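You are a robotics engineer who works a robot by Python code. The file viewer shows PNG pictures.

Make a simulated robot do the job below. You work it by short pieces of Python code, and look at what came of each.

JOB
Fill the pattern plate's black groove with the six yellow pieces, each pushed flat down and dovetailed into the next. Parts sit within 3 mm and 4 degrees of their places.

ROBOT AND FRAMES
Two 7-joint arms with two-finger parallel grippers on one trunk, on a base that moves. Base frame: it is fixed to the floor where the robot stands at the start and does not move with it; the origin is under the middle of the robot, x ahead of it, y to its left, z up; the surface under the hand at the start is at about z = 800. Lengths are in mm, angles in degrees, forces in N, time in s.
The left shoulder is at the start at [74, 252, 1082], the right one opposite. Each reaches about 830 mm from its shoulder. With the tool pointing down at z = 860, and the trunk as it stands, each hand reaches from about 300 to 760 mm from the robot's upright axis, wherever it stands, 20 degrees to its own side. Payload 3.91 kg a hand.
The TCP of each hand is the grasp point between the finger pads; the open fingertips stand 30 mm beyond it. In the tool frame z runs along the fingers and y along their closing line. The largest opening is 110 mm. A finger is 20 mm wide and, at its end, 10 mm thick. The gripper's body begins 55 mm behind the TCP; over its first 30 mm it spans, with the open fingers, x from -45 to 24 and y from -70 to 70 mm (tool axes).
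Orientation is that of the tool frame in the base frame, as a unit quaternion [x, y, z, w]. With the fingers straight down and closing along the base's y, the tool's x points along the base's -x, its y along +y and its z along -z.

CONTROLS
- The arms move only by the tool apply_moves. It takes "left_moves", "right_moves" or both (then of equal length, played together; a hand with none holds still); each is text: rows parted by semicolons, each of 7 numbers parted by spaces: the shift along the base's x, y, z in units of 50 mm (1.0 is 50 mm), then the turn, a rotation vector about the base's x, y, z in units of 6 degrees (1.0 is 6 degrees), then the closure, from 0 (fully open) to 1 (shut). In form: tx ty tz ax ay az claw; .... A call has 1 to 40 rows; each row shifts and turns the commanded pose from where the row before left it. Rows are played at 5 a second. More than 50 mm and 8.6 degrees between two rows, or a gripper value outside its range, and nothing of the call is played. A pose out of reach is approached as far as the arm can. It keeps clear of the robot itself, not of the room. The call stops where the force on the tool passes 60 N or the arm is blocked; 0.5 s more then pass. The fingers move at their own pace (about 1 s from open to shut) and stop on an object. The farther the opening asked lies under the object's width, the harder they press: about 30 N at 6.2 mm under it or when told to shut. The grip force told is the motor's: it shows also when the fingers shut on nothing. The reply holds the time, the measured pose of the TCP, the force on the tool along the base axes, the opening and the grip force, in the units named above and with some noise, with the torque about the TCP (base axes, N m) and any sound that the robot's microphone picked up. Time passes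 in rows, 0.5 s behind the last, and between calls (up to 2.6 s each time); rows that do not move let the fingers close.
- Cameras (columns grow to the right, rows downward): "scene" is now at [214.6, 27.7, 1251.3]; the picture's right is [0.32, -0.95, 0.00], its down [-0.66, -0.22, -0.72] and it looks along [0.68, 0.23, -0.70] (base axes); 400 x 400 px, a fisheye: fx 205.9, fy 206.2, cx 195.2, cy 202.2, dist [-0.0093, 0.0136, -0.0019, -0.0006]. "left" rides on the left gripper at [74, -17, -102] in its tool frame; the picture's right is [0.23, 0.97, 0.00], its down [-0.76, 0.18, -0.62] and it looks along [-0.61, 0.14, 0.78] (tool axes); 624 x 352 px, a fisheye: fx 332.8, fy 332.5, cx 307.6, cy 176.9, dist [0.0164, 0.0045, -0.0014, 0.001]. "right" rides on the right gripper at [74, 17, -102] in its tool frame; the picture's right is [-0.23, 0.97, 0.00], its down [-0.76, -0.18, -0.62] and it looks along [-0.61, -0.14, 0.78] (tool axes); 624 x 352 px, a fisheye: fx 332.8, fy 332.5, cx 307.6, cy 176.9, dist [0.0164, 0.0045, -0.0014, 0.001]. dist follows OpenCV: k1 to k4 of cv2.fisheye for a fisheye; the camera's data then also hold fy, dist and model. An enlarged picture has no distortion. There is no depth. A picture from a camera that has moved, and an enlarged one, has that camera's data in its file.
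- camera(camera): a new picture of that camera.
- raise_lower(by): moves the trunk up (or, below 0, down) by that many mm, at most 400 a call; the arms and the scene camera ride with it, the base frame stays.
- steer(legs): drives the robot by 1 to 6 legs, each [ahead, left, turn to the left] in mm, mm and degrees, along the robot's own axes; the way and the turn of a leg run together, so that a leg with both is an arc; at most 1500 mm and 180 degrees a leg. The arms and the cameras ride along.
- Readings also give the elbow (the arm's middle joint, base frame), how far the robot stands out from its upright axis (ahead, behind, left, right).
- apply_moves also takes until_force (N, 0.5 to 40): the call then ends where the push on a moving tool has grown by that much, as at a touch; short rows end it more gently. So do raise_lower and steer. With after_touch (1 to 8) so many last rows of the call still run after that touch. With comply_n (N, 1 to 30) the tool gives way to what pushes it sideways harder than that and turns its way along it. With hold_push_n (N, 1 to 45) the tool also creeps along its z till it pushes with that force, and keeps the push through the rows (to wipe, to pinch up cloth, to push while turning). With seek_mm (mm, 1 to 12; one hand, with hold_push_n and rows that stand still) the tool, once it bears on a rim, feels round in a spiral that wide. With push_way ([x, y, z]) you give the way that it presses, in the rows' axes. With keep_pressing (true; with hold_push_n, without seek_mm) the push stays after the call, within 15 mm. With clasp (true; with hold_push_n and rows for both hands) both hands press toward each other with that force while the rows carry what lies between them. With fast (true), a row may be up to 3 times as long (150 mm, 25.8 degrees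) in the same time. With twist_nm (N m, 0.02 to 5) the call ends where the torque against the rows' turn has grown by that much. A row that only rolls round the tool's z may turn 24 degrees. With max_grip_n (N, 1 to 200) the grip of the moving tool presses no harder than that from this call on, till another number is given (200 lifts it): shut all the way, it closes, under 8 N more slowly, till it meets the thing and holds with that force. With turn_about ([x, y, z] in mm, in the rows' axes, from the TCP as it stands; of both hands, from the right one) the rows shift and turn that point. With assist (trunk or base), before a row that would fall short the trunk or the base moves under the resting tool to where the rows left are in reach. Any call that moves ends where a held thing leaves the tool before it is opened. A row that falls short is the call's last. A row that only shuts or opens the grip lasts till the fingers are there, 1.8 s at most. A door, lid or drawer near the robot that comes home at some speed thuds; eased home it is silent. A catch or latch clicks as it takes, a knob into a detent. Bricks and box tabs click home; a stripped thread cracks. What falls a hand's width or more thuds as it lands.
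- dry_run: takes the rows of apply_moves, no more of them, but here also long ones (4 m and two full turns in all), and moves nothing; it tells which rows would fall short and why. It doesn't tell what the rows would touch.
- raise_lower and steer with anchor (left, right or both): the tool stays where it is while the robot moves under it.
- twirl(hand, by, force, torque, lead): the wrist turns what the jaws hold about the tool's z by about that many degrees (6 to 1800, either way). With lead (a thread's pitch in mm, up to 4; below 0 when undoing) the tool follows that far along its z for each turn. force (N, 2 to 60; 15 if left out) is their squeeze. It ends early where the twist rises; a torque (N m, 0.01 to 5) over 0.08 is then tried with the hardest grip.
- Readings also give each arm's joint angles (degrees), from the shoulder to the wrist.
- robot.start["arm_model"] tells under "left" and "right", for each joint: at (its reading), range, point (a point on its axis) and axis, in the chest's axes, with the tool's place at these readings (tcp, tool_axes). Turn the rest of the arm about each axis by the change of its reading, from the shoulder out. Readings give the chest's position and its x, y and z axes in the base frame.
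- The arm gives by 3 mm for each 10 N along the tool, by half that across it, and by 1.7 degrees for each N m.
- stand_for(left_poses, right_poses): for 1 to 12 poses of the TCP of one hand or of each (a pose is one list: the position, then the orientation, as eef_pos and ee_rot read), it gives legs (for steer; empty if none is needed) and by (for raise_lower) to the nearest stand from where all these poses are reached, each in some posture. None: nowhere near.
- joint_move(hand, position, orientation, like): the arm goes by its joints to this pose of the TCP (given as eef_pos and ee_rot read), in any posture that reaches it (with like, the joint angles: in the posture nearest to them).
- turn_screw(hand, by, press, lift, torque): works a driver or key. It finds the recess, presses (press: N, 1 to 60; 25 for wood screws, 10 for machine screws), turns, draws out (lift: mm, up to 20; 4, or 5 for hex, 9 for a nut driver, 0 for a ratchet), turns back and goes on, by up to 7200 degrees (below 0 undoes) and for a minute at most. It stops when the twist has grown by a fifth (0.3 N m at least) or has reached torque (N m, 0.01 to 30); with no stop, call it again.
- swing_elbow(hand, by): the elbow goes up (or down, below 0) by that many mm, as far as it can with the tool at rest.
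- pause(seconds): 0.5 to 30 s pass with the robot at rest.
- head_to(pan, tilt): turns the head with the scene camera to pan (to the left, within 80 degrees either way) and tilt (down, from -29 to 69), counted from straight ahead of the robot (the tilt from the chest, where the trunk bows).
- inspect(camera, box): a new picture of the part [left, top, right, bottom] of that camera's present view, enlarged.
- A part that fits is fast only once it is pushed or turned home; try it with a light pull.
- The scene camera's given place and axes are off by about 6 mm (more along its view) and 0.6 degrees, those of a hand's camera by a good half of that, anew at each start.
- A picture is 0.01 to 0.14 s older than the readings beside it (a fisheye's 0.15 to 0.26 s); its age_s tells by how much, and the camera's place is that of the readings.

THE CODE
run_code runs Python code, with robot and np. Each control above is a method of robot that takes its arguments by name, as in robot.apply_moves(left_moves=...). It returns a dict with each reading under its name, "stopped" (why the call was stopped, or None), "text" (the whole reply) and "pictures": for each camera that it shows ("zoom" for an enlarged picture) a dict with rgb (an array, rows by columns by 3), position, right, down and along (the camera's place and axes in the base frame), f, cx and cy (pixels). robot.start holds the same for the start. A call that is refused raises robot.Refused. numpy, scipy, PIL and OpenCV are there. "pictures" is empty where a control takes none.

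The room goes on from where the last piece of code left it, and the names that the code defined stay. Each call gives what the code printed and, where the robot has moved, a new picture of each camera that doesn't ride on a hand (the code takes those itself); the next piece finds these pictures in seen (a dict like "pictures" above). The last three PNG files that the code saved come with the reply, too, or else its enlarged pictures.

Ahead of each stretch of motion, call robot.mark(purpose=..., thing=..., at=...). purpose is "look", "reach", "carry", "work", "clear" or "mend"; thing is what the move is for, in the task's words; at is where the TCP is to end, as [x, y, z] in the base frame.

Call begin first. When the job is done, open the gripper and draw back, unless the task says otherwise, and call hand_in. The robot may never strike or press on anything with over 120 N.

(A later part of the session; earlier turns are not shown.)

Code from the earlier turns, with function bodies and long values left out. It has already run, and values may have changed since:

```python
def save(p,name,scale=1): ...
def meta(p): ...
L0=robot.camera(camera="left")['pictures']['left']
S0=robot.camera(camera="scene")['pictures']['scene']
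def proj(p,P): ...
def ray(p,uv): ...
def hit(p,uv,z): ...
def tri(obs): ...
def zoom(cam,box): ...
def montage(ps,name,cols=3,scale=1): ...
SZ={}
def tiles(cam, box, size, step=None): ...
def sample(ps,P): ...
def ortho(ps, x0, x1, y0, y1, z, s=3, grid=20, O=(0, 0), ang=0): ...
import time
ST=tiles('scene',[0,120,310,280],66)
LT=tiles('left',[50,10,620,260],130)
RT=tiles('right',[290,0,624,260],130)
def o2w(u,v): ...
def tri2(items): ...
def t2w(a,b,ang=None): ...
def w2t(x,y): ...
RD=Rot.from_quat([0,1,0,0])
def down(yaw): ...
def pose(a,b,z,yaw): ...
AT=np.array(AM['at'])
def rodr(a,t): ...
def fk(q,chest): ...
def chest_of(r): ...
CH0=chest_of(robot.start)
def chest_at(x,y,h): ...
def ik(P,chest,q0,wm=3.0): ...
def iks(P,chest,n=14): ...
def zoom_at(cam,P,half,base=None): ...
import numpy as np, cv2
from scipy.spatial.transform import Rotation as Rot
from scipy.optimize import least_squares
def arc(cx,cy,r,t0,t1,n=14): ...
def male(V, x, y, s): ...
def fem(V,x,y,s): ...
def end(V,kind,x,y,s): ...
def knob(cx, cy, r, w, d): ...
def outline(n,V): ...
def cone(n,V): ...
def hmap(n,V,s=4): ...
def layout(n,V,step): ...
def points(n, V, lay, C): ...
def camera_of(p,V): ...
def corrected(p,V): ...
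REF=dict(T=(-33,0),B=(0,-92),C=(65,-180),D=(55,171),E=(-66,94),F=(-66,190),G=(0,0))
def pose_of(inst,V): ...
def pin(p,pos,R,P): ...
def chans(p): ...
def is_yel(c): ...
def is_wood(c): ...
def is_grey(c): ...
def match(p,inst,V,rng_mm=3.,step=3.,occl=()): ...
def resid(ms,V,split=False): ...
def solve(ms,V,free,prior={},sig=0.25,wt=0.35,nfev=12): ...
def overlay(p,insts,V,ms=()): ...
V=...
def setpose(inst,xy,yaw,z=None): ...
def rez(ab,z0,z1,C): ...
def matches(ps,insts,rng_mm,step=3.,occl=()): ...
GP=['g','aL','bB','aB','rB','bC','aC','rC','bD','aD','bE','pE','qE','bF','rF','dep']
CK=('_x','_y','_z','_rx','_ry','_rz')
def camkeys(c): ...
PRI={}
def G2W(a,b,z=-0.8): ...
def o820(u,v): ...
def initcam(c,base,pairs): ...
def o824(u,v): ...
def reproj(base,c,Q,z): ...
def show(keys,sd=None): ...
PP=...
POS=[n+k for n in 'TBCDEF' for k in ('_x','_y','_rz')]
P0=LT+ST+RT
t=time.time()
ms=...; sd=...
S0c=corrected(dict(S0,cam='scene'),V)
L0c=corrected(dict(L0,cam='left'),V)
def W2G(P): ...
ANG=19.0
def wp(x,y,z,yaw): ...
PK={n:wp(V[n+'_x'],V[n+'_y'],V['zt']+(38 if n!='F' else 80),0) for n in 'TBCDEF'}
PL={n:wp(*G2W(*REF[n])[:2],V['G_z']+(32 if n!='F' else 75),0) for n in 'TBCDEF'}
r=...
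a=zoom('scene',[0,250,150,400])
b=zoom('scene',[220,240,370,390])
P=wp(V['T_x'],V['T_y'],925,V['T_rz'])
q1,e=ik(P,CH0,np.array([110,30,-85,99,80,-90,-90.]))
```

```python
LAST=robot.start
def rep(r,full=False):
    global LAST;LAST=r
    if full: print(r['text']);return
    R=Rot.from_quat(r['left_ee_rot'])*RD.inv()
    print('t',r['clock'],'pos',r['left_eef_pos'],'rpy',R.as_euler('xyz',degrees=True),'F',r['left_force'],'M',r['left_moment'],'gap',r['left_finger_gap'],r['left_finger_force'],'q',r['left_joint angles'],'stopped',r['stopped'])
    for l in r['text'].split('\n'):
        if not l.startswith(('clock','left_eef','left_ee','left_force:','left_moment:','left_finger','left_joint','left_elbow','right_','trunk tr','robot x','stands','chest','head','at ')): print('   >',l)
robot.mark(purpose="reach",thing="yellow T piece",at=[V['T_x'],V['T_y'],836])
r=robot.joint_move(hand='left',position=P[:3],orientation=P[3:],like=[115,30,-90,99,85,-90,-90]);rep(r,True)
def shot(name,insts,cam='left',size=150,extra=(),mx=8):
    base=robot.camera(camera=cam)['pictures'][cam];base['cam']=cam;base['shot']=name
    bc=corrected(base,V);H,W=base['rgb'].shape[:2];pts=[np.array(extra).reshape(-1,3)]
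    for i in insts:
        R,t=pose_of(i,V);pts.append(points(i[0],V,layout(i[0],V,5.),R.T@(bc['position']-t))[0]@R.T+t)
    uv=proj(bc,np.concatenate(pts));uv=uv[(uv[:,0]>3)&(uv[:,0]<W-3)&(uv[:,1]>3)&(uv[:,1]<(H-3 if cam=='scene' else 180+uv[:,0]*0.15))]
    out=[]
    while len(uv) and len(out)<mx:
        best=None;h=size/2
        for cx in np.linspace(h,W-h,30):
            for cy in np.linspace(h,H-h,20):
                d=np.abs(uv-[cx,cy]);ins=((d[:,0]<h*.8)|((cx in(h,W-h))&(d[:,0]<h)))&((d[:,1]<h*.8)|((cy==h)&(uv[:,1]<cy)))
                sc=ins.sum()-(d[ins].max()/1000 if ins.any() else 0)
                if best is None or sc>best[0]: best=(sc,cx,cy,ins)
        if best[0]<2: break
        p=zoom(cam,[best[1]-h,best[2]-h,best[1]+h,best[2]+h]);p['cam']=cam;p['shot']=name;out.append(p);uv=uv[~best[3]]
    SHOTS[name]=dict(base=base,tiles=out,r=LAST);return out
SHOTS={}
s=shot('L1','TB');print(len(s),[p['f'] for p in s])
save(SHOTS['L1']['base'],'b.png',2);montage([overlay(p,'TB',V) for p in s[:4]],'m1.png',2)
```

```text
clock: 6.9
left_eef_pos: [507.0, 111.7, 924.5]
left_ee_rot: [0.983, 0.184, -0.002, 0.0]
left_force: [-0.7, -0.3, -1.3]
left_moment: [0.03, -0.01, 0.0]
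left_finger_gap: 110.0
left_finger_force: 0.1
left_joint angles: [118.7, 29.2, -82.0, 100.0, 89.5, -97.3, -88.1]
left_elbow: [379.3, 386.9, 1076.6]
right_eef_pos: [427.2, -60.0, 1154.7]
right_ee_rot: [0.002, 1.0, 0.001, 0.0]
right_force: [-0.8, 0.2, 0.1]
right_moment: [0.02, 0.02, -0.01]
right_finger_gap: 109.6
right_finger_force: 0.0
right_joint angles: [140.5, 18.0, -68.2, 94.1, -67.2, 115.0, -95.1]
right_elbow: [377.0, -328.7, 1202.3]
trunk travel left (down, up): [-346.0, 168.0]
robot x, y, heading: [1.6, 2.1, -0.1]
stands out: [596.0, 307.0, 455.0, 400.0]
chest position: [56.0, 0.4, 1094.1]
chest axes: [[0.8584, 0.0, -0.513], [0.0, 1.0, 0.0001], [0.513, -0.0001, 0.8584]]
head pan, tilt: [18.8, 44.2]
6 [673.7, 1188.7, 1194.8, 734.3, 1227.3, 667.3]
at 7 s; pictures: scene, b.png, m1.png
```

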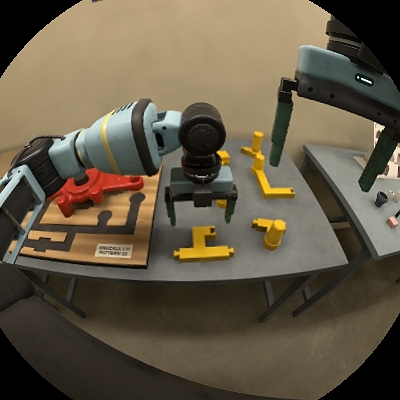

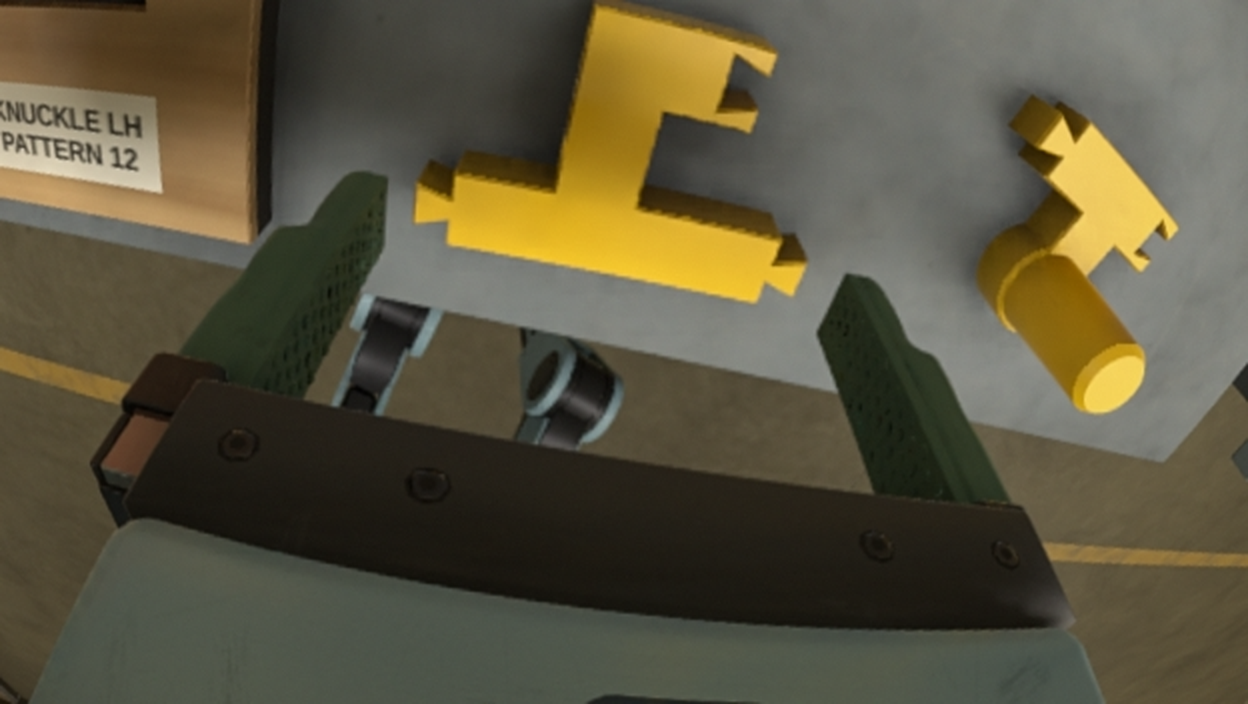

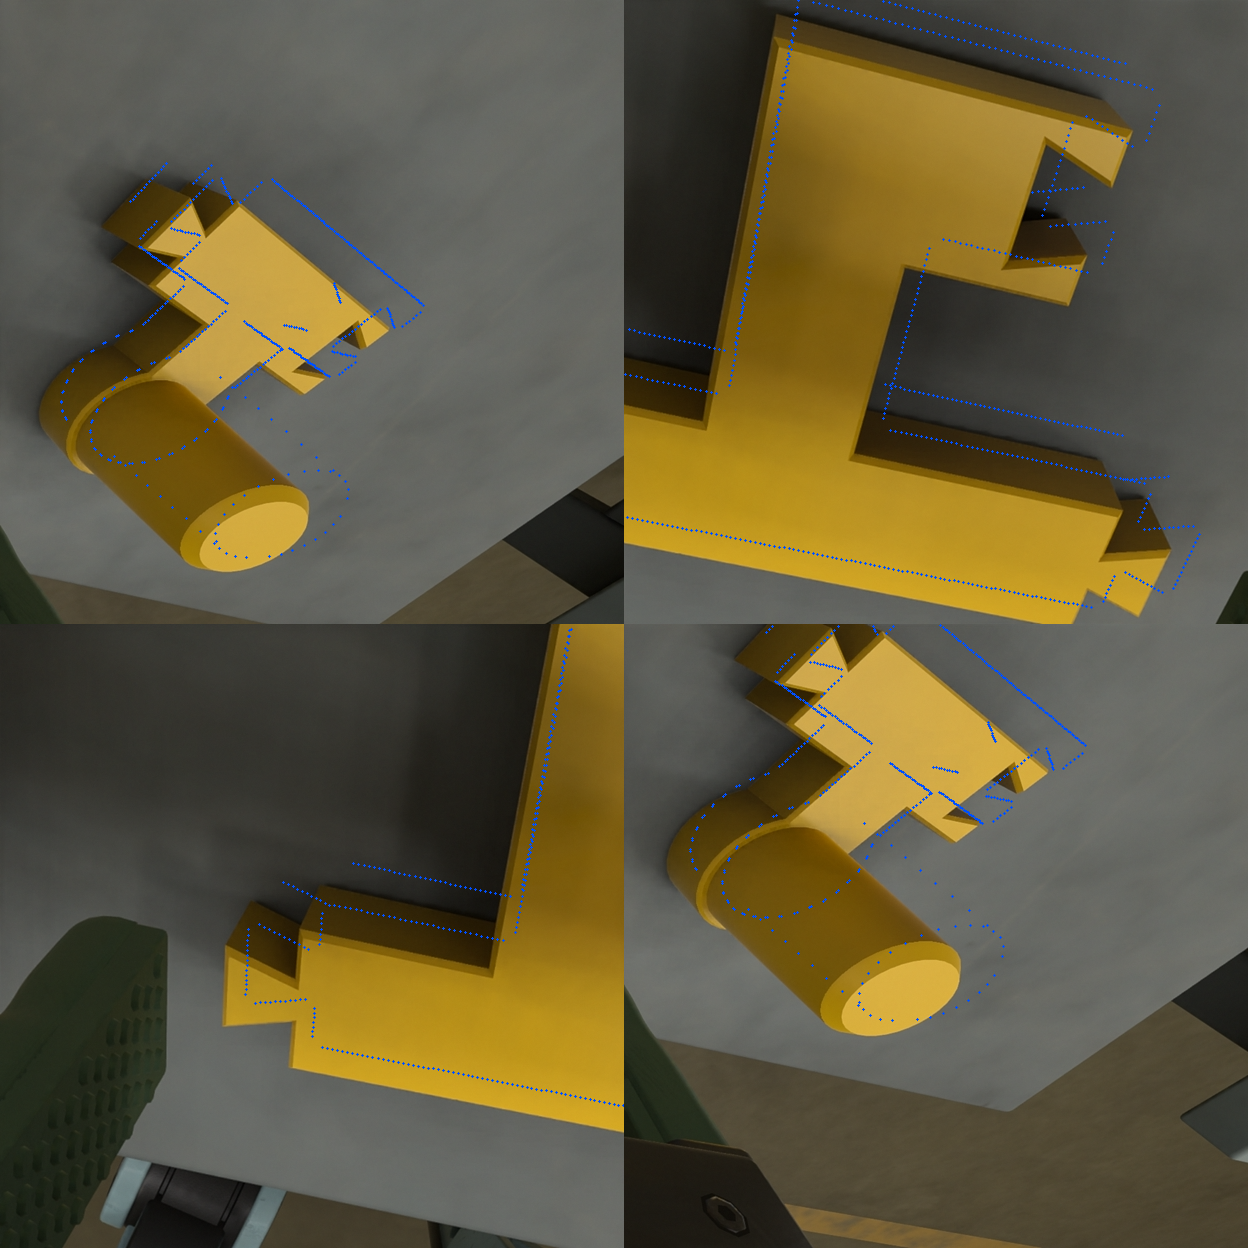

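```python
def is_yel(c): return ((c[...,0]-c[...,2])/(c[...,0]+c[...,2]+1)>0.48)&(c[...,1]/(c[...,0]+1)>0.5)&(c[...,0]>25)
def addshot(name,st=0.4,sr=0.1):
    for k in CK: V[name+k]=0.;PRI[name+k]=(0,sr if 'r' in k else st)
for nme in ('left0','L1'): addshot(nme)
V0=dict(V)
S1=SHOTS['L1']['tiles']
# coarse start from picked corners
def cornerfit(items,keys,pri=1.):
    def f(x):
        U=dict(V);U.update(zip(keys,x));o=[]
        for p,inst,Pm,uv in items:
            R,t=pose_of(inst,U);pos,Rc=camera_of(p,U);o+=list(pin(p,pos,Rc,(R@np.array(Pm)+t)[None])[0]-uv)
        return np.r_[o,pri*(x-x0)*np.array([5 if '_r' in k else .3 for k in keys])]
    x0=np.array([V[k] for k in keys]);s=least_squares(f,x0);V.update(zip(keys,s.x));print(s.x,s.fun.round(1))
w=V['w'];H=V['H']-.8
cornerfit([(S1[1],'T',(V['aL']-w,-w,H),(775-624,38)),(S1[1],'T',(-w,V['T1'],H),(1122-624,511)),(S1[2],'T',(w,V['T0'],H),(290,1067-624)),(S1[0],'B',(-w,V['B1'],H),(389,329))],camkeys('L1'))
for rg in (2,1):
    ms=matches(S1,'TB',rg,3.);solve(ms,V,camkeys('L1'));r=resid(ms,V);print(len(r),np.median(abs(r)))
ALLP=P0+S1
ms=matches(ALLP,'TBCDEF',1,4.,'TBCDEF')+matches(P0,'G',1.,6.)
FREE=POS+PP+['G_x','G_y','G_z','G_rz']+GP+camkeys('scene')+camkeys('left')+camkeys('right')+camkeys('left0')+camkeys('L1')
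sd=solve(ms,V,FREE,PRI,sig=2.,nfev=8);sd=solve(ms,V,FREE,PRI,nfev=8);r=resid(ms,V);print(len(r),np.median(abs(r)));show(sd,sd)
rs=resid(ms,V,True)
import collections
d=collections.defaultdict(list)
for m,x in zip(ms,rs):
    for k,sl,e in zip(m['K'],m['sil'],x): d[(m['p']['shot'],int(k),bool(sl))].append(e)
for k in sorted(d): print(k,len(d[k]),np.median(d[k]).round(2),np.median(np.abs(d[k])).round(2))
b=SHOTS['L1']['base'];R_,t_=pose_of('T',V)
montage([zoom_at('left',R_@np.array(x)+t_,35,corrected(b,V)) for x in [(0,-55,12),(V['aL'],38,12)]],'m1.png',2)
```

```text
[ 5.9   0.45  0.82 -0.14 -0.23  0.59] [-1.   0.4  0.5  0.1  0.5 -0.5  0.4 -0.3  1.8  0.1  0.2 -0.7 -1.1  2.9]
589 0.07134339967619319
581 0.06478166342141271
6176 0.09603639391844615
T_x=504.18(0.45), T_y=112.20(0.46), T_rz=201.60(0.16), B_x=618.12(1.03), B_y=-67.15(1.15), B_rz=185.90(0.19), C_x=736.70(1.60), C_y=114.45(1.02), C_rz=207.54(0.17), D_x=811.81(1.53), D_y=-27.13(1.50), D_rz=19.47(0.17), E_x=907.31(1.88), E_y=144.52(1.42), E_rz=121.99(0.29), F_x=1012.18(2.11), F_y=20.41(1.65), F_rz=171.19(0.66), zt=796.71(2.13), H=23.22(0.10), w=14.71(0.06), mn=4.53(0.27), mh=8.53(0.26), ml=13.01(0.19), fn=5.53(0.40), fh=9.35(0.40), fl=12.67(0.26), T0=-49.92(0.27), T1=69.96(0.32), T2=44.71(0.28), B0=-135.09(0.48), B1=-50.94(0.33), C1=-136.52(0.53), D0=71.65(0.58), E0=45.22(0.88), E1=140.51(0.73), F0=141.71(0.62), uE=23.05(0.35), vE=23.80(0.45), hE=39.28(0.40), rD=22.70(0.14), k0B=20.08(0.23), k1B=16.68(0.18), hB=84.33(0.37), k0C=23.27(0.31), k1C=19.61(0.30), hC=74.37(0.47), k0D=19.97(0.37), k1D=16.39(0.49), hD=74.33(0.53), k0F=15.92(0.34), k1F=19.45(0.31), hF=108.28(0.46), G_x=416.24(0.94), G_y=472.42(1.10), G_z=819.40(2.14), G_rz=19.40(0.16), g=0.78(0.04), aL=-65.28(0.21), bB=-92.55(0.32), aB=52.07(0.19), rB=22.71(0.10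), bC=-180.99(0.58), aC=128.08(0.46), rC=25.71(0.12), bD=171.26(0.55), aD=134.20(0.50), bE=95.65(0.37), pE=24.81(0.12), qE=24.74(0.22), bF=191.33(0.60), rF=25.81(0.13), dep=6.54(0.07), scene_x=0.70(0.75), scene_y=3.22(1.35), scene_z=9.07(1.37), scene_rx=0.06(0.04), scene_ry=0.35(0.11), scene_rz=0.38(0.11), left_x=0.77(0.60), left_y=2.25(1.22), left_z=-5.24(1.37), left_rx=0.40(0.09), left_ry=0.02(0.12), left_rz=0.15(0.14), right_x=0.10(0.74), right_y=-3.29(1.22), right_z=2.67(1.42), right_rx=0.61(0.06), right_ry=0.19(0.10), right_rz=0.12(0.12), left0_x=0.11(0.40), left0_y=-0.03(0.40), left0_z=-0.02(0.37), left0_rx=-0.06(0.08), left0_ry=0.06(0.09), left0_rz=-0.21(0.07), L1_x=0.13(0.40), L1_y=-0.01(0.40), L1_z=0.20(0.38), L1_rx=-0.10(0.09), L1_ry=0.02(0.09), L1_rz=0.23(0.08)
('L1', 0, False) 114 0.0 0.07
('L1', 0, True) 186 0.02 0.08
('L1', 1, True) 90 0.04 0.06
('L1', 2, True) 67 -0.01 0.08
('left0', 0, False) 216 0.03 0.1
('left0', 0, True) 141 -0.01 0.07
('left0', 1, True) 154 -0.04 0.05
('left0', 2, True) 81 -0.03 0.09
('left0', 5, True) 906 0.02 0.09
('left0', 6, True) 423 -0.11 0.14
('right0', 0, False) 353 0.04 0.06
('right0', 0, True) 322 0.01 0.07
('right0', 1, True) 295 -0.07 0.08
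('right0', 2, True) 54 0.11 0.18
('right0', 5, True) 262 0.09 0.1
('right0', 6, True) 126 0.01 0.17
('scene0', 0, False) 399 -0.05 0.13
('scene0', 0, True) 341 0.07 0.17
('scene0', 1, True) 384 0.04 0.09
('scene0', 2, True) 144 0.01 0.1
('scene0', 5, True) 750 -0.02 0.09
('scene0', 6, True) 368 0.08 0.14
at 7 s; pictures: m1.png
```

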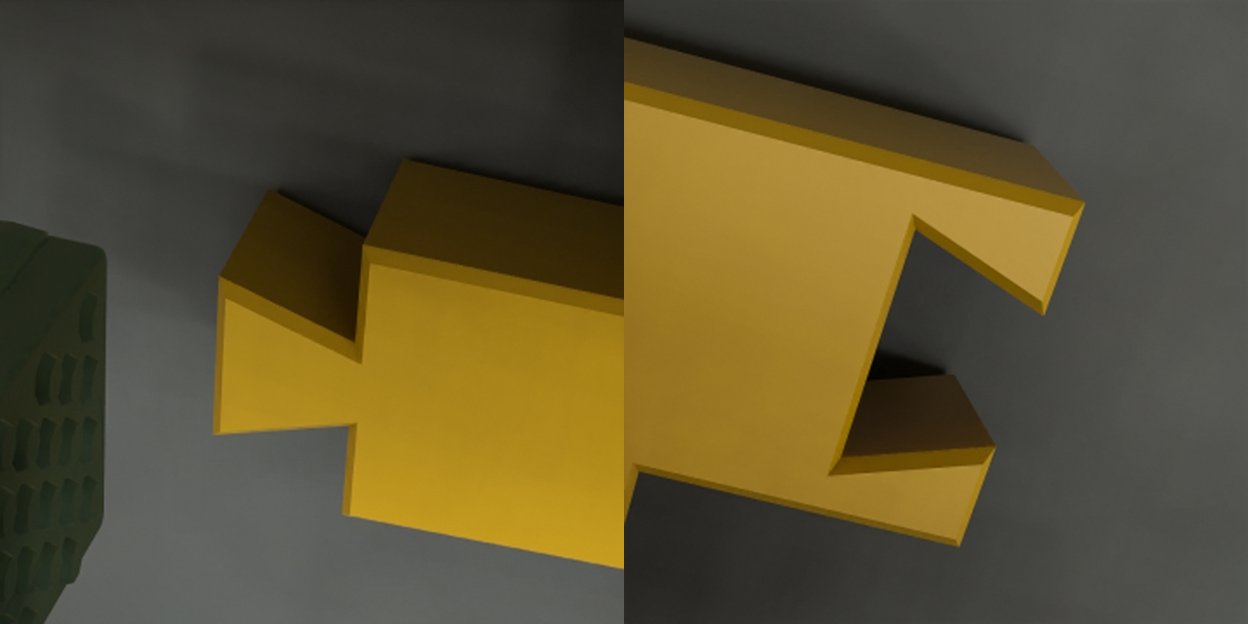

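```python
def tool_of(r): return np.array(r['left_eef_pos']),Rot.from_quat(r['left_ee_rot']).as_matrix()
tp,tR=tool_of(LAST)
b=SHOTS['L1']['base'];bc=corrected(b,V)
print((b['position']-tp)@tR, tR.T@np.c_[b['right'],b['down'],b['along']])
tp0,tR0=tool_of(robot.start);print((L0['position']-tp0)@tR0);print(np.array2string(tR0.T@np.c_[L0['right'],L0['down'],L0['along']],precision=4),np.array2string(tR.T@np.c_[b['right'],b['down'],b['along']],precision=4))
FZ=[]
ims=[]
for sg in (-1,1):
    p=zoom_at('left',tp+tR@[0,sg*55,22],45,bc);p['cam']='left';FZ.append(p)
    im=(255*(p['rgb']/255.)**0.6).astype(np.uint8)
    for q,col in ((p,(255,0,0)),(corrected(p,V),(0,255,255))):
        pts=np.array([[10,sg*55,0],[10,sg*55,30],[-10,sg*55,30],[-10,sg*55,0]])@tR.T+tp
        cv2.polylines(im,[np.round(proj(q,pts)).astype(np.int32)],False,col,1)
    ims.append(im)
montage(ims,'m1.png',2)
```

```text
[  74.55  -17.98 -101.08] [[ 0.23 -0.76 -0.61]
 [ 0.97  0.18  0.14]
 [ 0.   -0.62  0.78]]
[  72.83  -16.55 -101.38]
[[ 0.2266 -0.7619 -0.6068]
 [ 0.974   0.1784  0.1397]
 [ 0.0018 -0.6226  0.7826]] [[ 0.2271 -0.7621 -0.6063]
 [ 0.9739  0.1786  0.1404]
 [ 0.0012 -0.6223  0.7827]]
at 7 s; pictures: m1.png
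```

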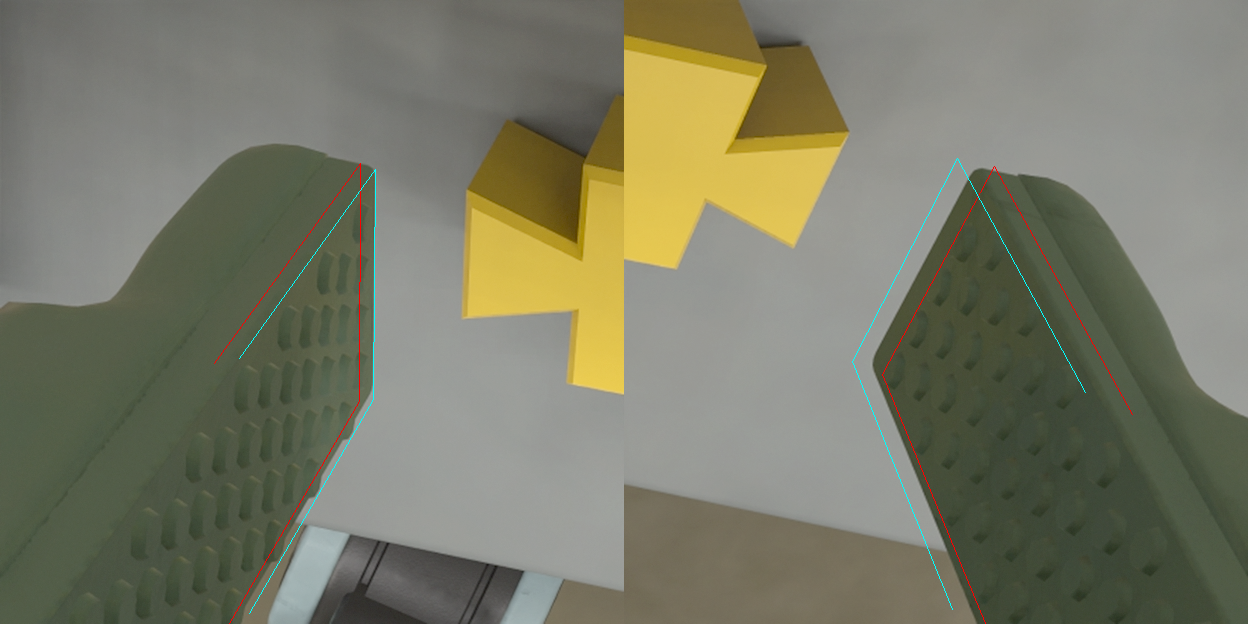

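```python
BEV=1.2;V['zb']=1.2;V['H']=24.;V['zt']-=.4;V['G_z']+=.4;V['dep']+=.4
for k in ('hB','hC','hD','hE','hF'): V[k]+=.4
MP=np.array([74,-17.1,-102.]);MR=np.array([[0.2268,-0.762,-0.6065],[0.974,0.1785,0.14],[0.0015,-0.6225,0.7827]]);u_,_,vt_=np.linalg.svd(MR);MR=u_@vt_
def toolpose(p,V=None):
    # tool pose that belongs to a picture's camera pose
    Rc=np.c_[p['right'],p['down'],p['along']];R=Rc@MR.T;t=p['position']-R@MP
    s=p.get('shot')
    if V is not None and s and s+'_x' in V:
        Q=Rot.from_rotvec(np.radians([V[s+k] for k in CK[3:]])).as_matrix();R=Q@R;t=p['position']+np.array([V[s+k] for k in CK[:3]])-R@MP
    return t,R
FOBS=[(FZ[0],1,-1,(376,164)),(FZ[0],-1,-1,(373,399)),(FZ[1],1,1,(351,165)),(FZ[1],-1,1,(247,364))]
V.update(fw=10.,fg=55.);PRI['fw']=(10,.5);PRI['fg']=(55,.4)
def fing(U):
    o=[]
    for p,sx,sy,uv in FOBS:
        t,R=toolpose(p);pos,Rc=camera_of(p,U)
        o+=list((pin(p,pos,Rc,(t+R@[sx*U['fw'],sy*U['fg'],30])[None])[0]-uv)/2.5)
    return np.array(o)
def solve(ms,V,free,prior={},sig=0.25,wt=0.35,nfev=12,extra=None):
    x0=np.array([V[k] for k in free],float);pk=[k for k in free if k in prior]
    def f(dx):
        U=dict(V);U.update(zip(free,x0+dx));r=resid(ms,U)/sig
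        r=np.sign(r)*np.sqrt(np.log1p(r*r))*wt*sig/0.25
        return np.r_[r,[(U[k]-prior[k][0])/prior[k][1] for k in pk],dx*0.01,extra(U) if extra else []]
    def jac(dx):
        f0=f(dx);return np.stack([(f(dx+1e-3*e)-f0)/1e-3 for e in np.eye(len(dx))],1)
    s=least_squares(f,np.zeros(len(free)),jac,max_nfev=nfev,ftol=1e-5,x_scale=5.)
    V.update(zip(free,map(float,x0+s.x)));sd=np.sqrt(np.diag(np.linalg.inv(s.jac.T@s.jac)))
    return dict(zip(free,sd))
for nme in ('left0','L1'):
    for k in CK: PRI[nme+k]=(0,.2 if 'r' in k else .7)
FREE+=['fw','fg']
for it in range(2):
    ms=matches(ALLP,'TBCDEF',1,4.,'TBCDEF')+matches(P0,'G',1.,6.)
    sd=solve(ms,V,FREE,PRI,nfev=8,extra=fing)
r=resid(ms,V);print(len(r),np.median(abs(r)));show(sd,sd);print(fing(V))
t,R=toolpose(b,V);print('tool',t,(Rot.from_matrix(R)*RD.inv()).as_euler('xyz',degrees=True))
```

```text
6166 0.09117130935508773
T_x=504.06(0.62), T_y=111.82(0.62), T_rz=201.53(0.14), B_x=617.54(1.01), B_y=-67.18(1.19), B_rz=185.87(0.17), C_x=736.05(1.55), C_y=114.01(1.03), C_rz=207.44(0.14), D_x=811.10(1.45), D_y=-27.44(1.47), D_rz=19.38(0.14), E_x=906.74(1.83), E_y=143.30(1.27), E_rz=121.89(0.27), F_x=1011.62(1.98), F_y=18.90(1.46), F_rz=171.10(0.65), zt=795.36(1.22), H=23.96(0.10), w=14.69(0.05), mn=4.53(0.27), mh=8.52(0.26), ml=12.98(0.19), fn=5.49(0.39), fh=9.35(0.39), fl=12.69(0.24), T0=-49.85(0.26), T1=69.81(0.31), T2=44.62(0.26), B0=-134.92(0.46), B1=-50.75(0.33), C1=-136.19(0.52), D0=71.43(0.58), E0=45.14(0.89), E1=140.30(0.73), F0=141.31(0.64), uE=23.04(0.34), vE=23.75(0.47), hE=39.61(0.39), rD=22.69(0.14), k0B=20.02(0.23), k1B=16.68(0.17), hB=84.52(0.35), k0C=23.13(0.29), k1C=19.65(0.29), hC=74.53(0.47), k0D=19.92(0.37), k1D=16.38(0.49), hD=74.64(0.52), k0F=15.90(0.34), k1F=19.45(0.30), hF=108.53(0.43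), G_x=416.79(0.90), G_y=471.48(1.13), G_z=818.72(1.21), G_rz=19.32(0.13), g=0.77(0.04), aL=-65.18(0.20), bB=-92.35(0.31), aB=51.99(0.18), rB=22.69(0.09), bC=-180.62(0.56), aC=127.94(0.42), rC=25.68(0.11), bD=170.91(0.56), aD=134.06(0.47), bE=95.45(0.37), pE=24.78(0.11), qE=24.70(0.22), bF=190.89(0.62), rF=25.77(0.12), dep=6.91(0.07), scene_x=0.39(0.79), scene_y=4.62(0.80), scene_z=10.42(1.10), scene_rx=0.10(0.04), scene_ry=0.43(0.09), scene_rz=0.43(0.09), left_x=-0.23(0.41), left_y=0.81(0.41), left_z=-3.50(0.81), left_rx=0.41(0.14), left_ry=-0.10(0.13), left_rz=0.05(0.09), right_x=0.20(0.86), right_y=-4.76(0.92), right_z=3.74(0.97), right_rx=0.57(0.06), right_ry=0.12(0.09), right_rz=0.19(0.10), left0_x=0.11(0.64), left0_y=0.76(0.60), left0_z=0.37(0.58), left0_rx=0.08(0.12), left0_ry=0.06(0.13), left0_rz=-0.30(0.11), L1_x=0.30(0.65), L1_y=-0.59(0.60), L1_z=0.37(0.60), L1_rx=-0.44(0.13), L1_ry=-0.01(0.14), L1_rz=0.24(0.12), fw=9.92(0.12), fg=55.21(0.29)
[-0.41  1.22  0.1  -0.58  0.38 -1.28 -0.65  0.31]
tool [507.75 111.04 924.27] [   0.39   -0.37 -158.53]
at 7 s; pictures: none, as the robot has not moved
```

```python
def fmt(rows): return '; '.join(' '.join('%.4f'%x for x in r) for r in rows)
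def ease(n):
    s=np.arange(n+1)/n;return 3*s**2-2*s**3
def line_rows(dp,rv=(0,0,0),claw=1.,n=None,claw0=None,vmax=32.,wmax=6.):
    dp=np.array(dp,float);rv=np.array(rv,float)
    if n is None: n=max(1,int(np.ceil(1.5*max(np.linalg.norm(dp)/vmax,np.linalg.norm(rv)/wmax))))
    d=np.diff(ease(n));c=np.full(n,claw) if claw0 is None else claw0+(claw-claw0)*np.minimum(1,np.arange(1,n+1)/max(1,n*.6))
    return [[*(dp*k/50),*(rv*k/6),ci] for k,ci in zip(d,c)]
def still(n,claw): return [[0,0,0,0,0,0,claw]]*n
def gap2c(g): return 1-g/110.
def rvdeg(Ra,Rb): return np.degrees(Rot.from_matrix(Rb@Ra.T).as_rotvec())
def move(rows,**k):
    r=robot.apply_moves(left_moves=fmt(rows),**k);rep(r);return r
def newshot(name,insts,prev,**k):
    addshot(name,1.,.3)
    for c in CK: V[name+c]=V[prev+c]
    return shot(name,insts,**k)
def fitshot(name,insts,free,occl=(),rgs=(4,2,.8),step=2.):
    for rg in rgs:
        ms=matches(SHOTS[name]['tiles'],insts,rg,step,occl);sd=solve(ms,V,free,PRI,sig=max(.25,rg/4))
    r=resid(ms,V);cnt=collections.Counter()
    for m in ms: cnt[m['inst']]+=len(m['idx'])
    print(dict(cnt),'med %.3f'%np.median(abs(r)));show(sd,sd);return ms
def tool(name): return toolpose(SHOTS[name]['base'],V)
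t,R=tool('L1')
goal=np.array([V['T_x'],V['T_y'],V['zt']+40]);Rg=down(V['T_rz']).as_matrix()
print(goal-t,rvdeg(R,Rg))
r=move(line_rows(goal-t,rvdeg(R,Rg),gap2c(54),n=6))
s=newshot('L2','T','L1',size=200,mx=4)
ms=fitshot('L2','T',camkeys('L2'))
t,R=tool('L2');print('to go',goal-t,rvdeg(R,Rg))
save(SHOTS['L2']['base'],'b.png',2);montage([overlay(p,'T',V,ms) for p in s[:4]],'m1.png',2)
```

```text
[ -3.69   0.78 -88.91] [ 0.5  -0.2   0.06]
t 8.4 pos [503.7, 110.7, 834.5] rpy [  -0.05    0.36 -158.8 ] F [-0.4, 0.7, -0.2] M [0.03, -0.01, -0.04] gap 54.2 0.0 q [111.9, 29.7, -87.8, 100.7, 81.4, -89.3, -88.0] stopped None
   > left joints allow a turn about the tool's z of: [80.0, -270.0]
{'T': 260} med 0.085
L2_x=0.60(0.44), L2_y=-0.27(0.45), L2_z=0.86(0.50), L2_rx=-0.06(0.15), L2_ry=-0.15(0.19), L2_rz=-0.28(0.15)
to go [-0.48 -0.48  0.73] [-0.06  0.35  0.57]
at 8 s; pictures: scene, b.png, m1.png
```

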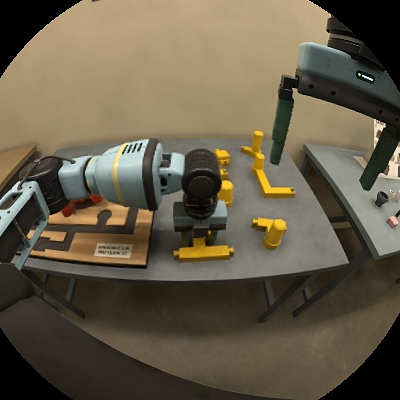

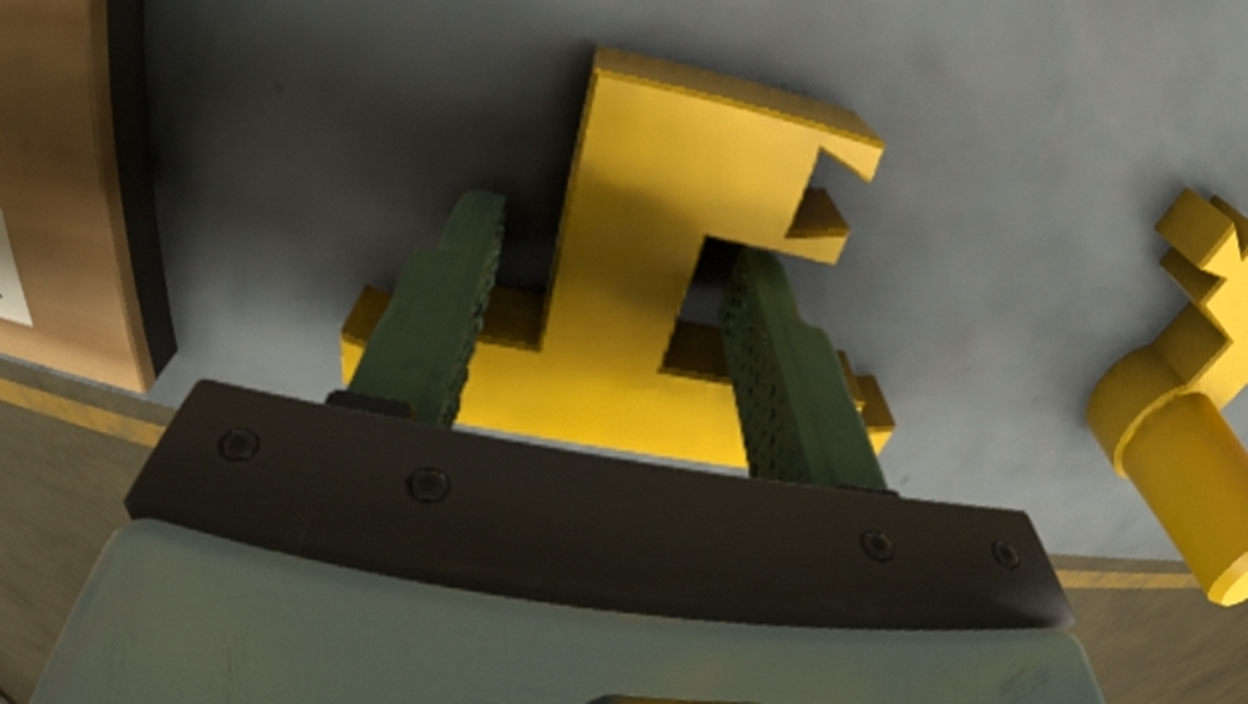

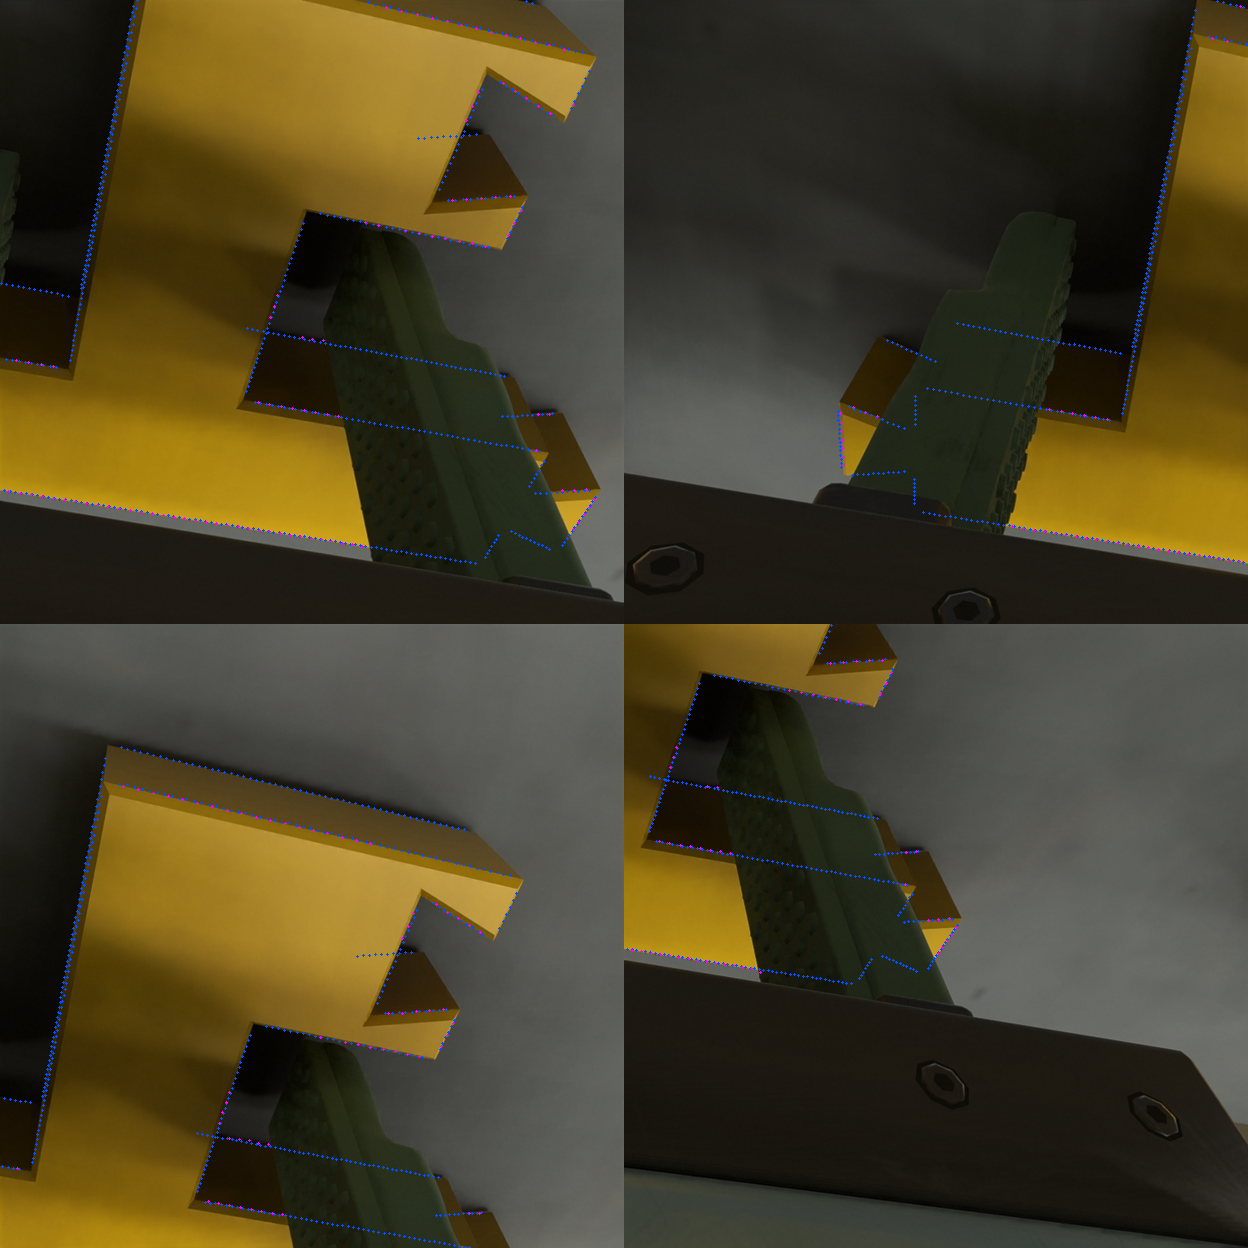

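```python
def trap(s,a=0.2):
    s=np.clip(s,0,1);v=1/(1-a)
    return np.where(s<a,v*s*s/(2*a),np.where(s>1-a,1-v*(1-s)**2/(2*a),v*(s-a/2)))
def sm(s): s=np.clip(s,0,1);return 3*s*s-2*s**3
def arc_rows(t0,R0,t1,R1,turn,ztop,n,claw,up=5,dn=5,lead=2,tail=2,via=None,claw0=None,rlead=None,rtail=None):
    # lift, travel and lower in one flowing path; turn = rough yaw change that picks the way round
    k=np.arange(n+1.);sx=trap((k-lead)/(n-lead-tail),.3)
    rlead=lead if rlead is None else rlead;rtail=tail if rtail is None else rtail
    sr=trap((k-rlead)/(n-rlead-rtail),.12)
    xy=t0[:2]+sx[:,None]*(t1[:2]-t0[:2])
    if via is not None: xy=xy+(4*sx*(1-sx))[:,None]*np.array(via,float)
    z=t0[2]+(ztop-t0[2])*sm(k/up)+(t1[2]-ztop)*sm((k-(n-dn))/dn)
    D=R1@R0.T;yw=np.degrees(np.arctan2(D[1,0]-D[0,1],D[0,0]+D[1,1]));yw+=360*np.round((turn-yw)/360)
    res=Rot.from_matrix(R0.T@Rot.from_euler('z',-yw,degrees=True).as_matrix()@R1).as_rotvec()
    Rs=[Rot.from_euler('z',yw*s,degrees=True).as_matrix()@R0@Rot.from_rotvec(res*s).as_matrix() for s in sr]
    Pp=np.c_[xy,z];c=np.full(n+1,claw) if claw0 is None else claw0+(claw-claw0)*sm((k-up)/5)
    rows=[[*((Pp[i+1]-Pp[i])/50),*(rvdeg(Rs[i],Rs[i+1])/6),c[i+1]] for i in range(n)]
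    a=np.array(rows);print('turn %.1f maxstep %.1f mm %.1f deg'%(yw,50*np.linalg.norm(a[:,:3],axis=1).max(),6*np.linalg.norm(a[:,3:6],axis=1).max()))
    return rows
def inhand(name,inst):
    t,R=tool(name);Rp,tp=pose_of(inst,V);return R.T@Rp,R.T@(tp-t)
def set_inst(inst,Rp,tp):
    c=Rp@np.array([*REF[inst[0]],0.])+tp;ax=np.cross([0,0,1],Rp[:,2]);ax=ax*np.arcsin(min(1,np.linalg.norm(ax)))/max(np.linalg.norm(ax),1e-12)
    Z=Rot.from_rotvec(-ax).as_matrix()@Rp
    V.update({inst+'_x':c[0],inst+'_y':c[1],inst+'_z':c[2],inst+'_rx':np.degrees(ax[0]),inst+'_ry':np.degrees(ax[1]),inst+'_rz':np.degrees(np.arctan2(Z[1,0],Z[0,0]))})
def goal_tool(IH,above,n,off=(0,0,0)):
    # tool pose that holds the piece 'above' mm over the plate's top, at its place (+off: a, b, yaw)
    Rg,tg=pose_of('G',V);ref=np.array([*REF[n],0.]);Q=Rot.from_euler('z',off[2],degrees=True).as_matrix()
    Rp=Rg@Q;tp=tg+Rg@(ref+[off[0],off[1],above]-Q@ref);R=Rp@IH[0].T;return tp-R@IH[1],R
def dry(rows):
    print(robot.dry_run(left_moves=fmt(rows))['text'])
r=move([[0,0,0,0,0,0,1]])
s=newshot('L3','T','L2',size=200,mx=4)
set_inst('Th',*pose_of('T',V))
ms=fitshot('L3',['Th'],camkeys('Th'))
IH=inhand('L3','Th');print(IH[0]@np.array([*REF['T'],0])+IH[1],rvdeg(RD.as_matrix(),IH[0]))
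t,R=tool('L3');t1,R1=goal_tool(IH,10,'T');print(t,t1)
rows=arc_rows(t,R,t1,R1,178,905,28,1.,via=(25,0));dry(rows)
```

```text
t 9.2 pos [503.8, 110.5, 834.5] rpy [  -0.54    0.22 -158.8 ] F [0.7, 1.0, -0.4] M [-0.08, 0.0, 0.0] gap 28.6 29.8 q [112.0, 29.4, -87.9, 100.4, 81.5, -89.7, -87.9] stopped None
   > left_mean force: [0.42, -0.01, -0.05]
   > left joints allow a turn about the tool's z of: [80.0, -270.0]
{'Th': 282} med 0.058
Th_x=502.85(0.19), Th_y=111.57(0.25), Th_z=797.84(0.31), Th_rx=0.02(0.18), Th_ry=-0.05(0.32), Th_rz=-158.70(0.17)
[-0.87  0.46 37.61] [-0.36 -0.33 -0.31]
[503.35 112.   835.45] [385.1  460.15 866.34]
turn 178.0 maxstep 23.0 mm 8.4 deg
every row is in reach
at 9 s; pictures: scene, 129_zoom.png, 130_zoom.png, 131_zoom.png
```

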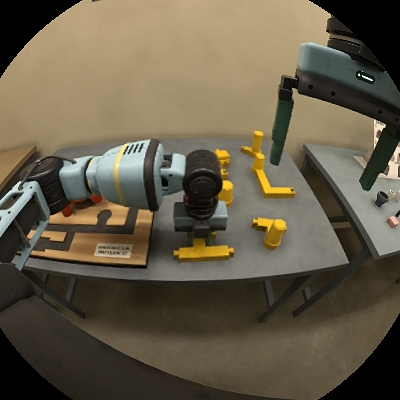

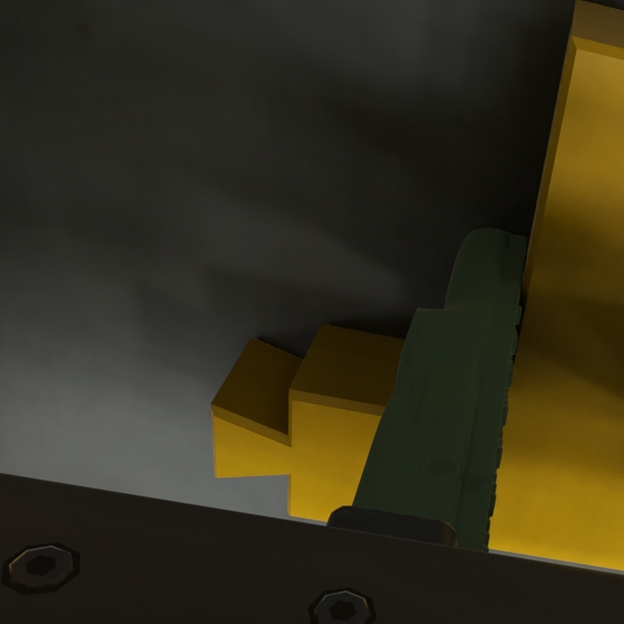

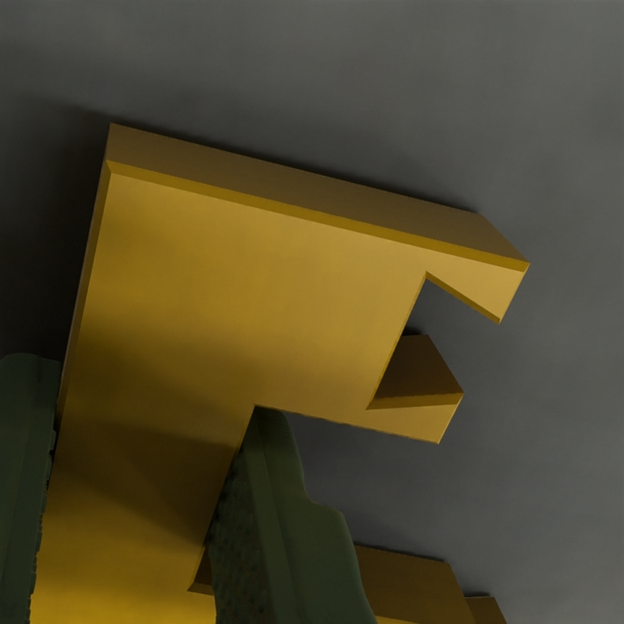

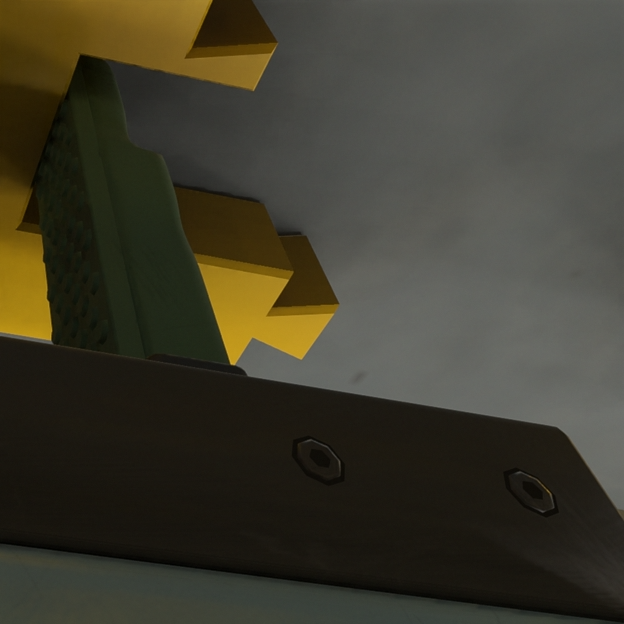

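```python
def is_grey(c):
    return ((c[...,0]-c[...,2])<0.25*(c[...,0]+c[...,2])+3)&(c[...,1]<c[...,0]*1.08+1.5)
for nme in ('L2','L3'):
    set_inst('Tx',*pose_of('T',V))
    ms=fitshot(nme,['Tx'],camkeys('Tx'),rgs=(4,2,.8,.6),step=1.5)
    I=inhand(nme,'Tx');print(nme,I[0]@np.array([*REF['T'],0])+I[1],rvdeg(RD.as_matrix(),I[0]))
    print(toolpose(SHOTS[nme]['base'])[0],(Rot.from_matrix(toolpose(SHOTS[nme]['base'])[1])*RD.inv()).as_euler('xyz',degrees=True))
a=SHOTS['L2']['base']['rgb'];b_=SHOTS['L3']['base']['rgb']
save(np.dstack([a[...,0],b_[...,0],b_[...,0]])[:260,140:480],'b.png',4)
montage([overlay(p,['Tx'],V,ms) for p in SHOTS['L3']['tiles'][:4]],'m1.png',2)
```

```text
{'Tx': 400} med 0.081
Tx_x=503.85(0.19), Tx_y=111.65(0.20), Tx_z=795.03(0.32), Tx_rx=-0.23(0.16), Tx_ry=0.11(0.27), Tx_rz=-158.30(0.15)
L2 [-1.12  0.32 39.59] [-0.1  -0.53 -0.75]
[503.87 112.39 833.89] [  -0.05    0.23 -158.77]
{'Tx': 417} med 0.069
Tx_x=502.89(0.15), Tx_y=111.66(0.21), Tx_z=797.89(0.26), Tx_rx=-0.02(0.15), Tx_ry=-0.17(0.26), Tx_rz=-158.68(0.14)
L3 [-0.8   0.39 37.56] [-0.43 -0.23 -0.33]
[502.68 112.08 834.72] [  -0.48    0.26 -158.74]
at 9 s; pictures: b.png, m1.png
```

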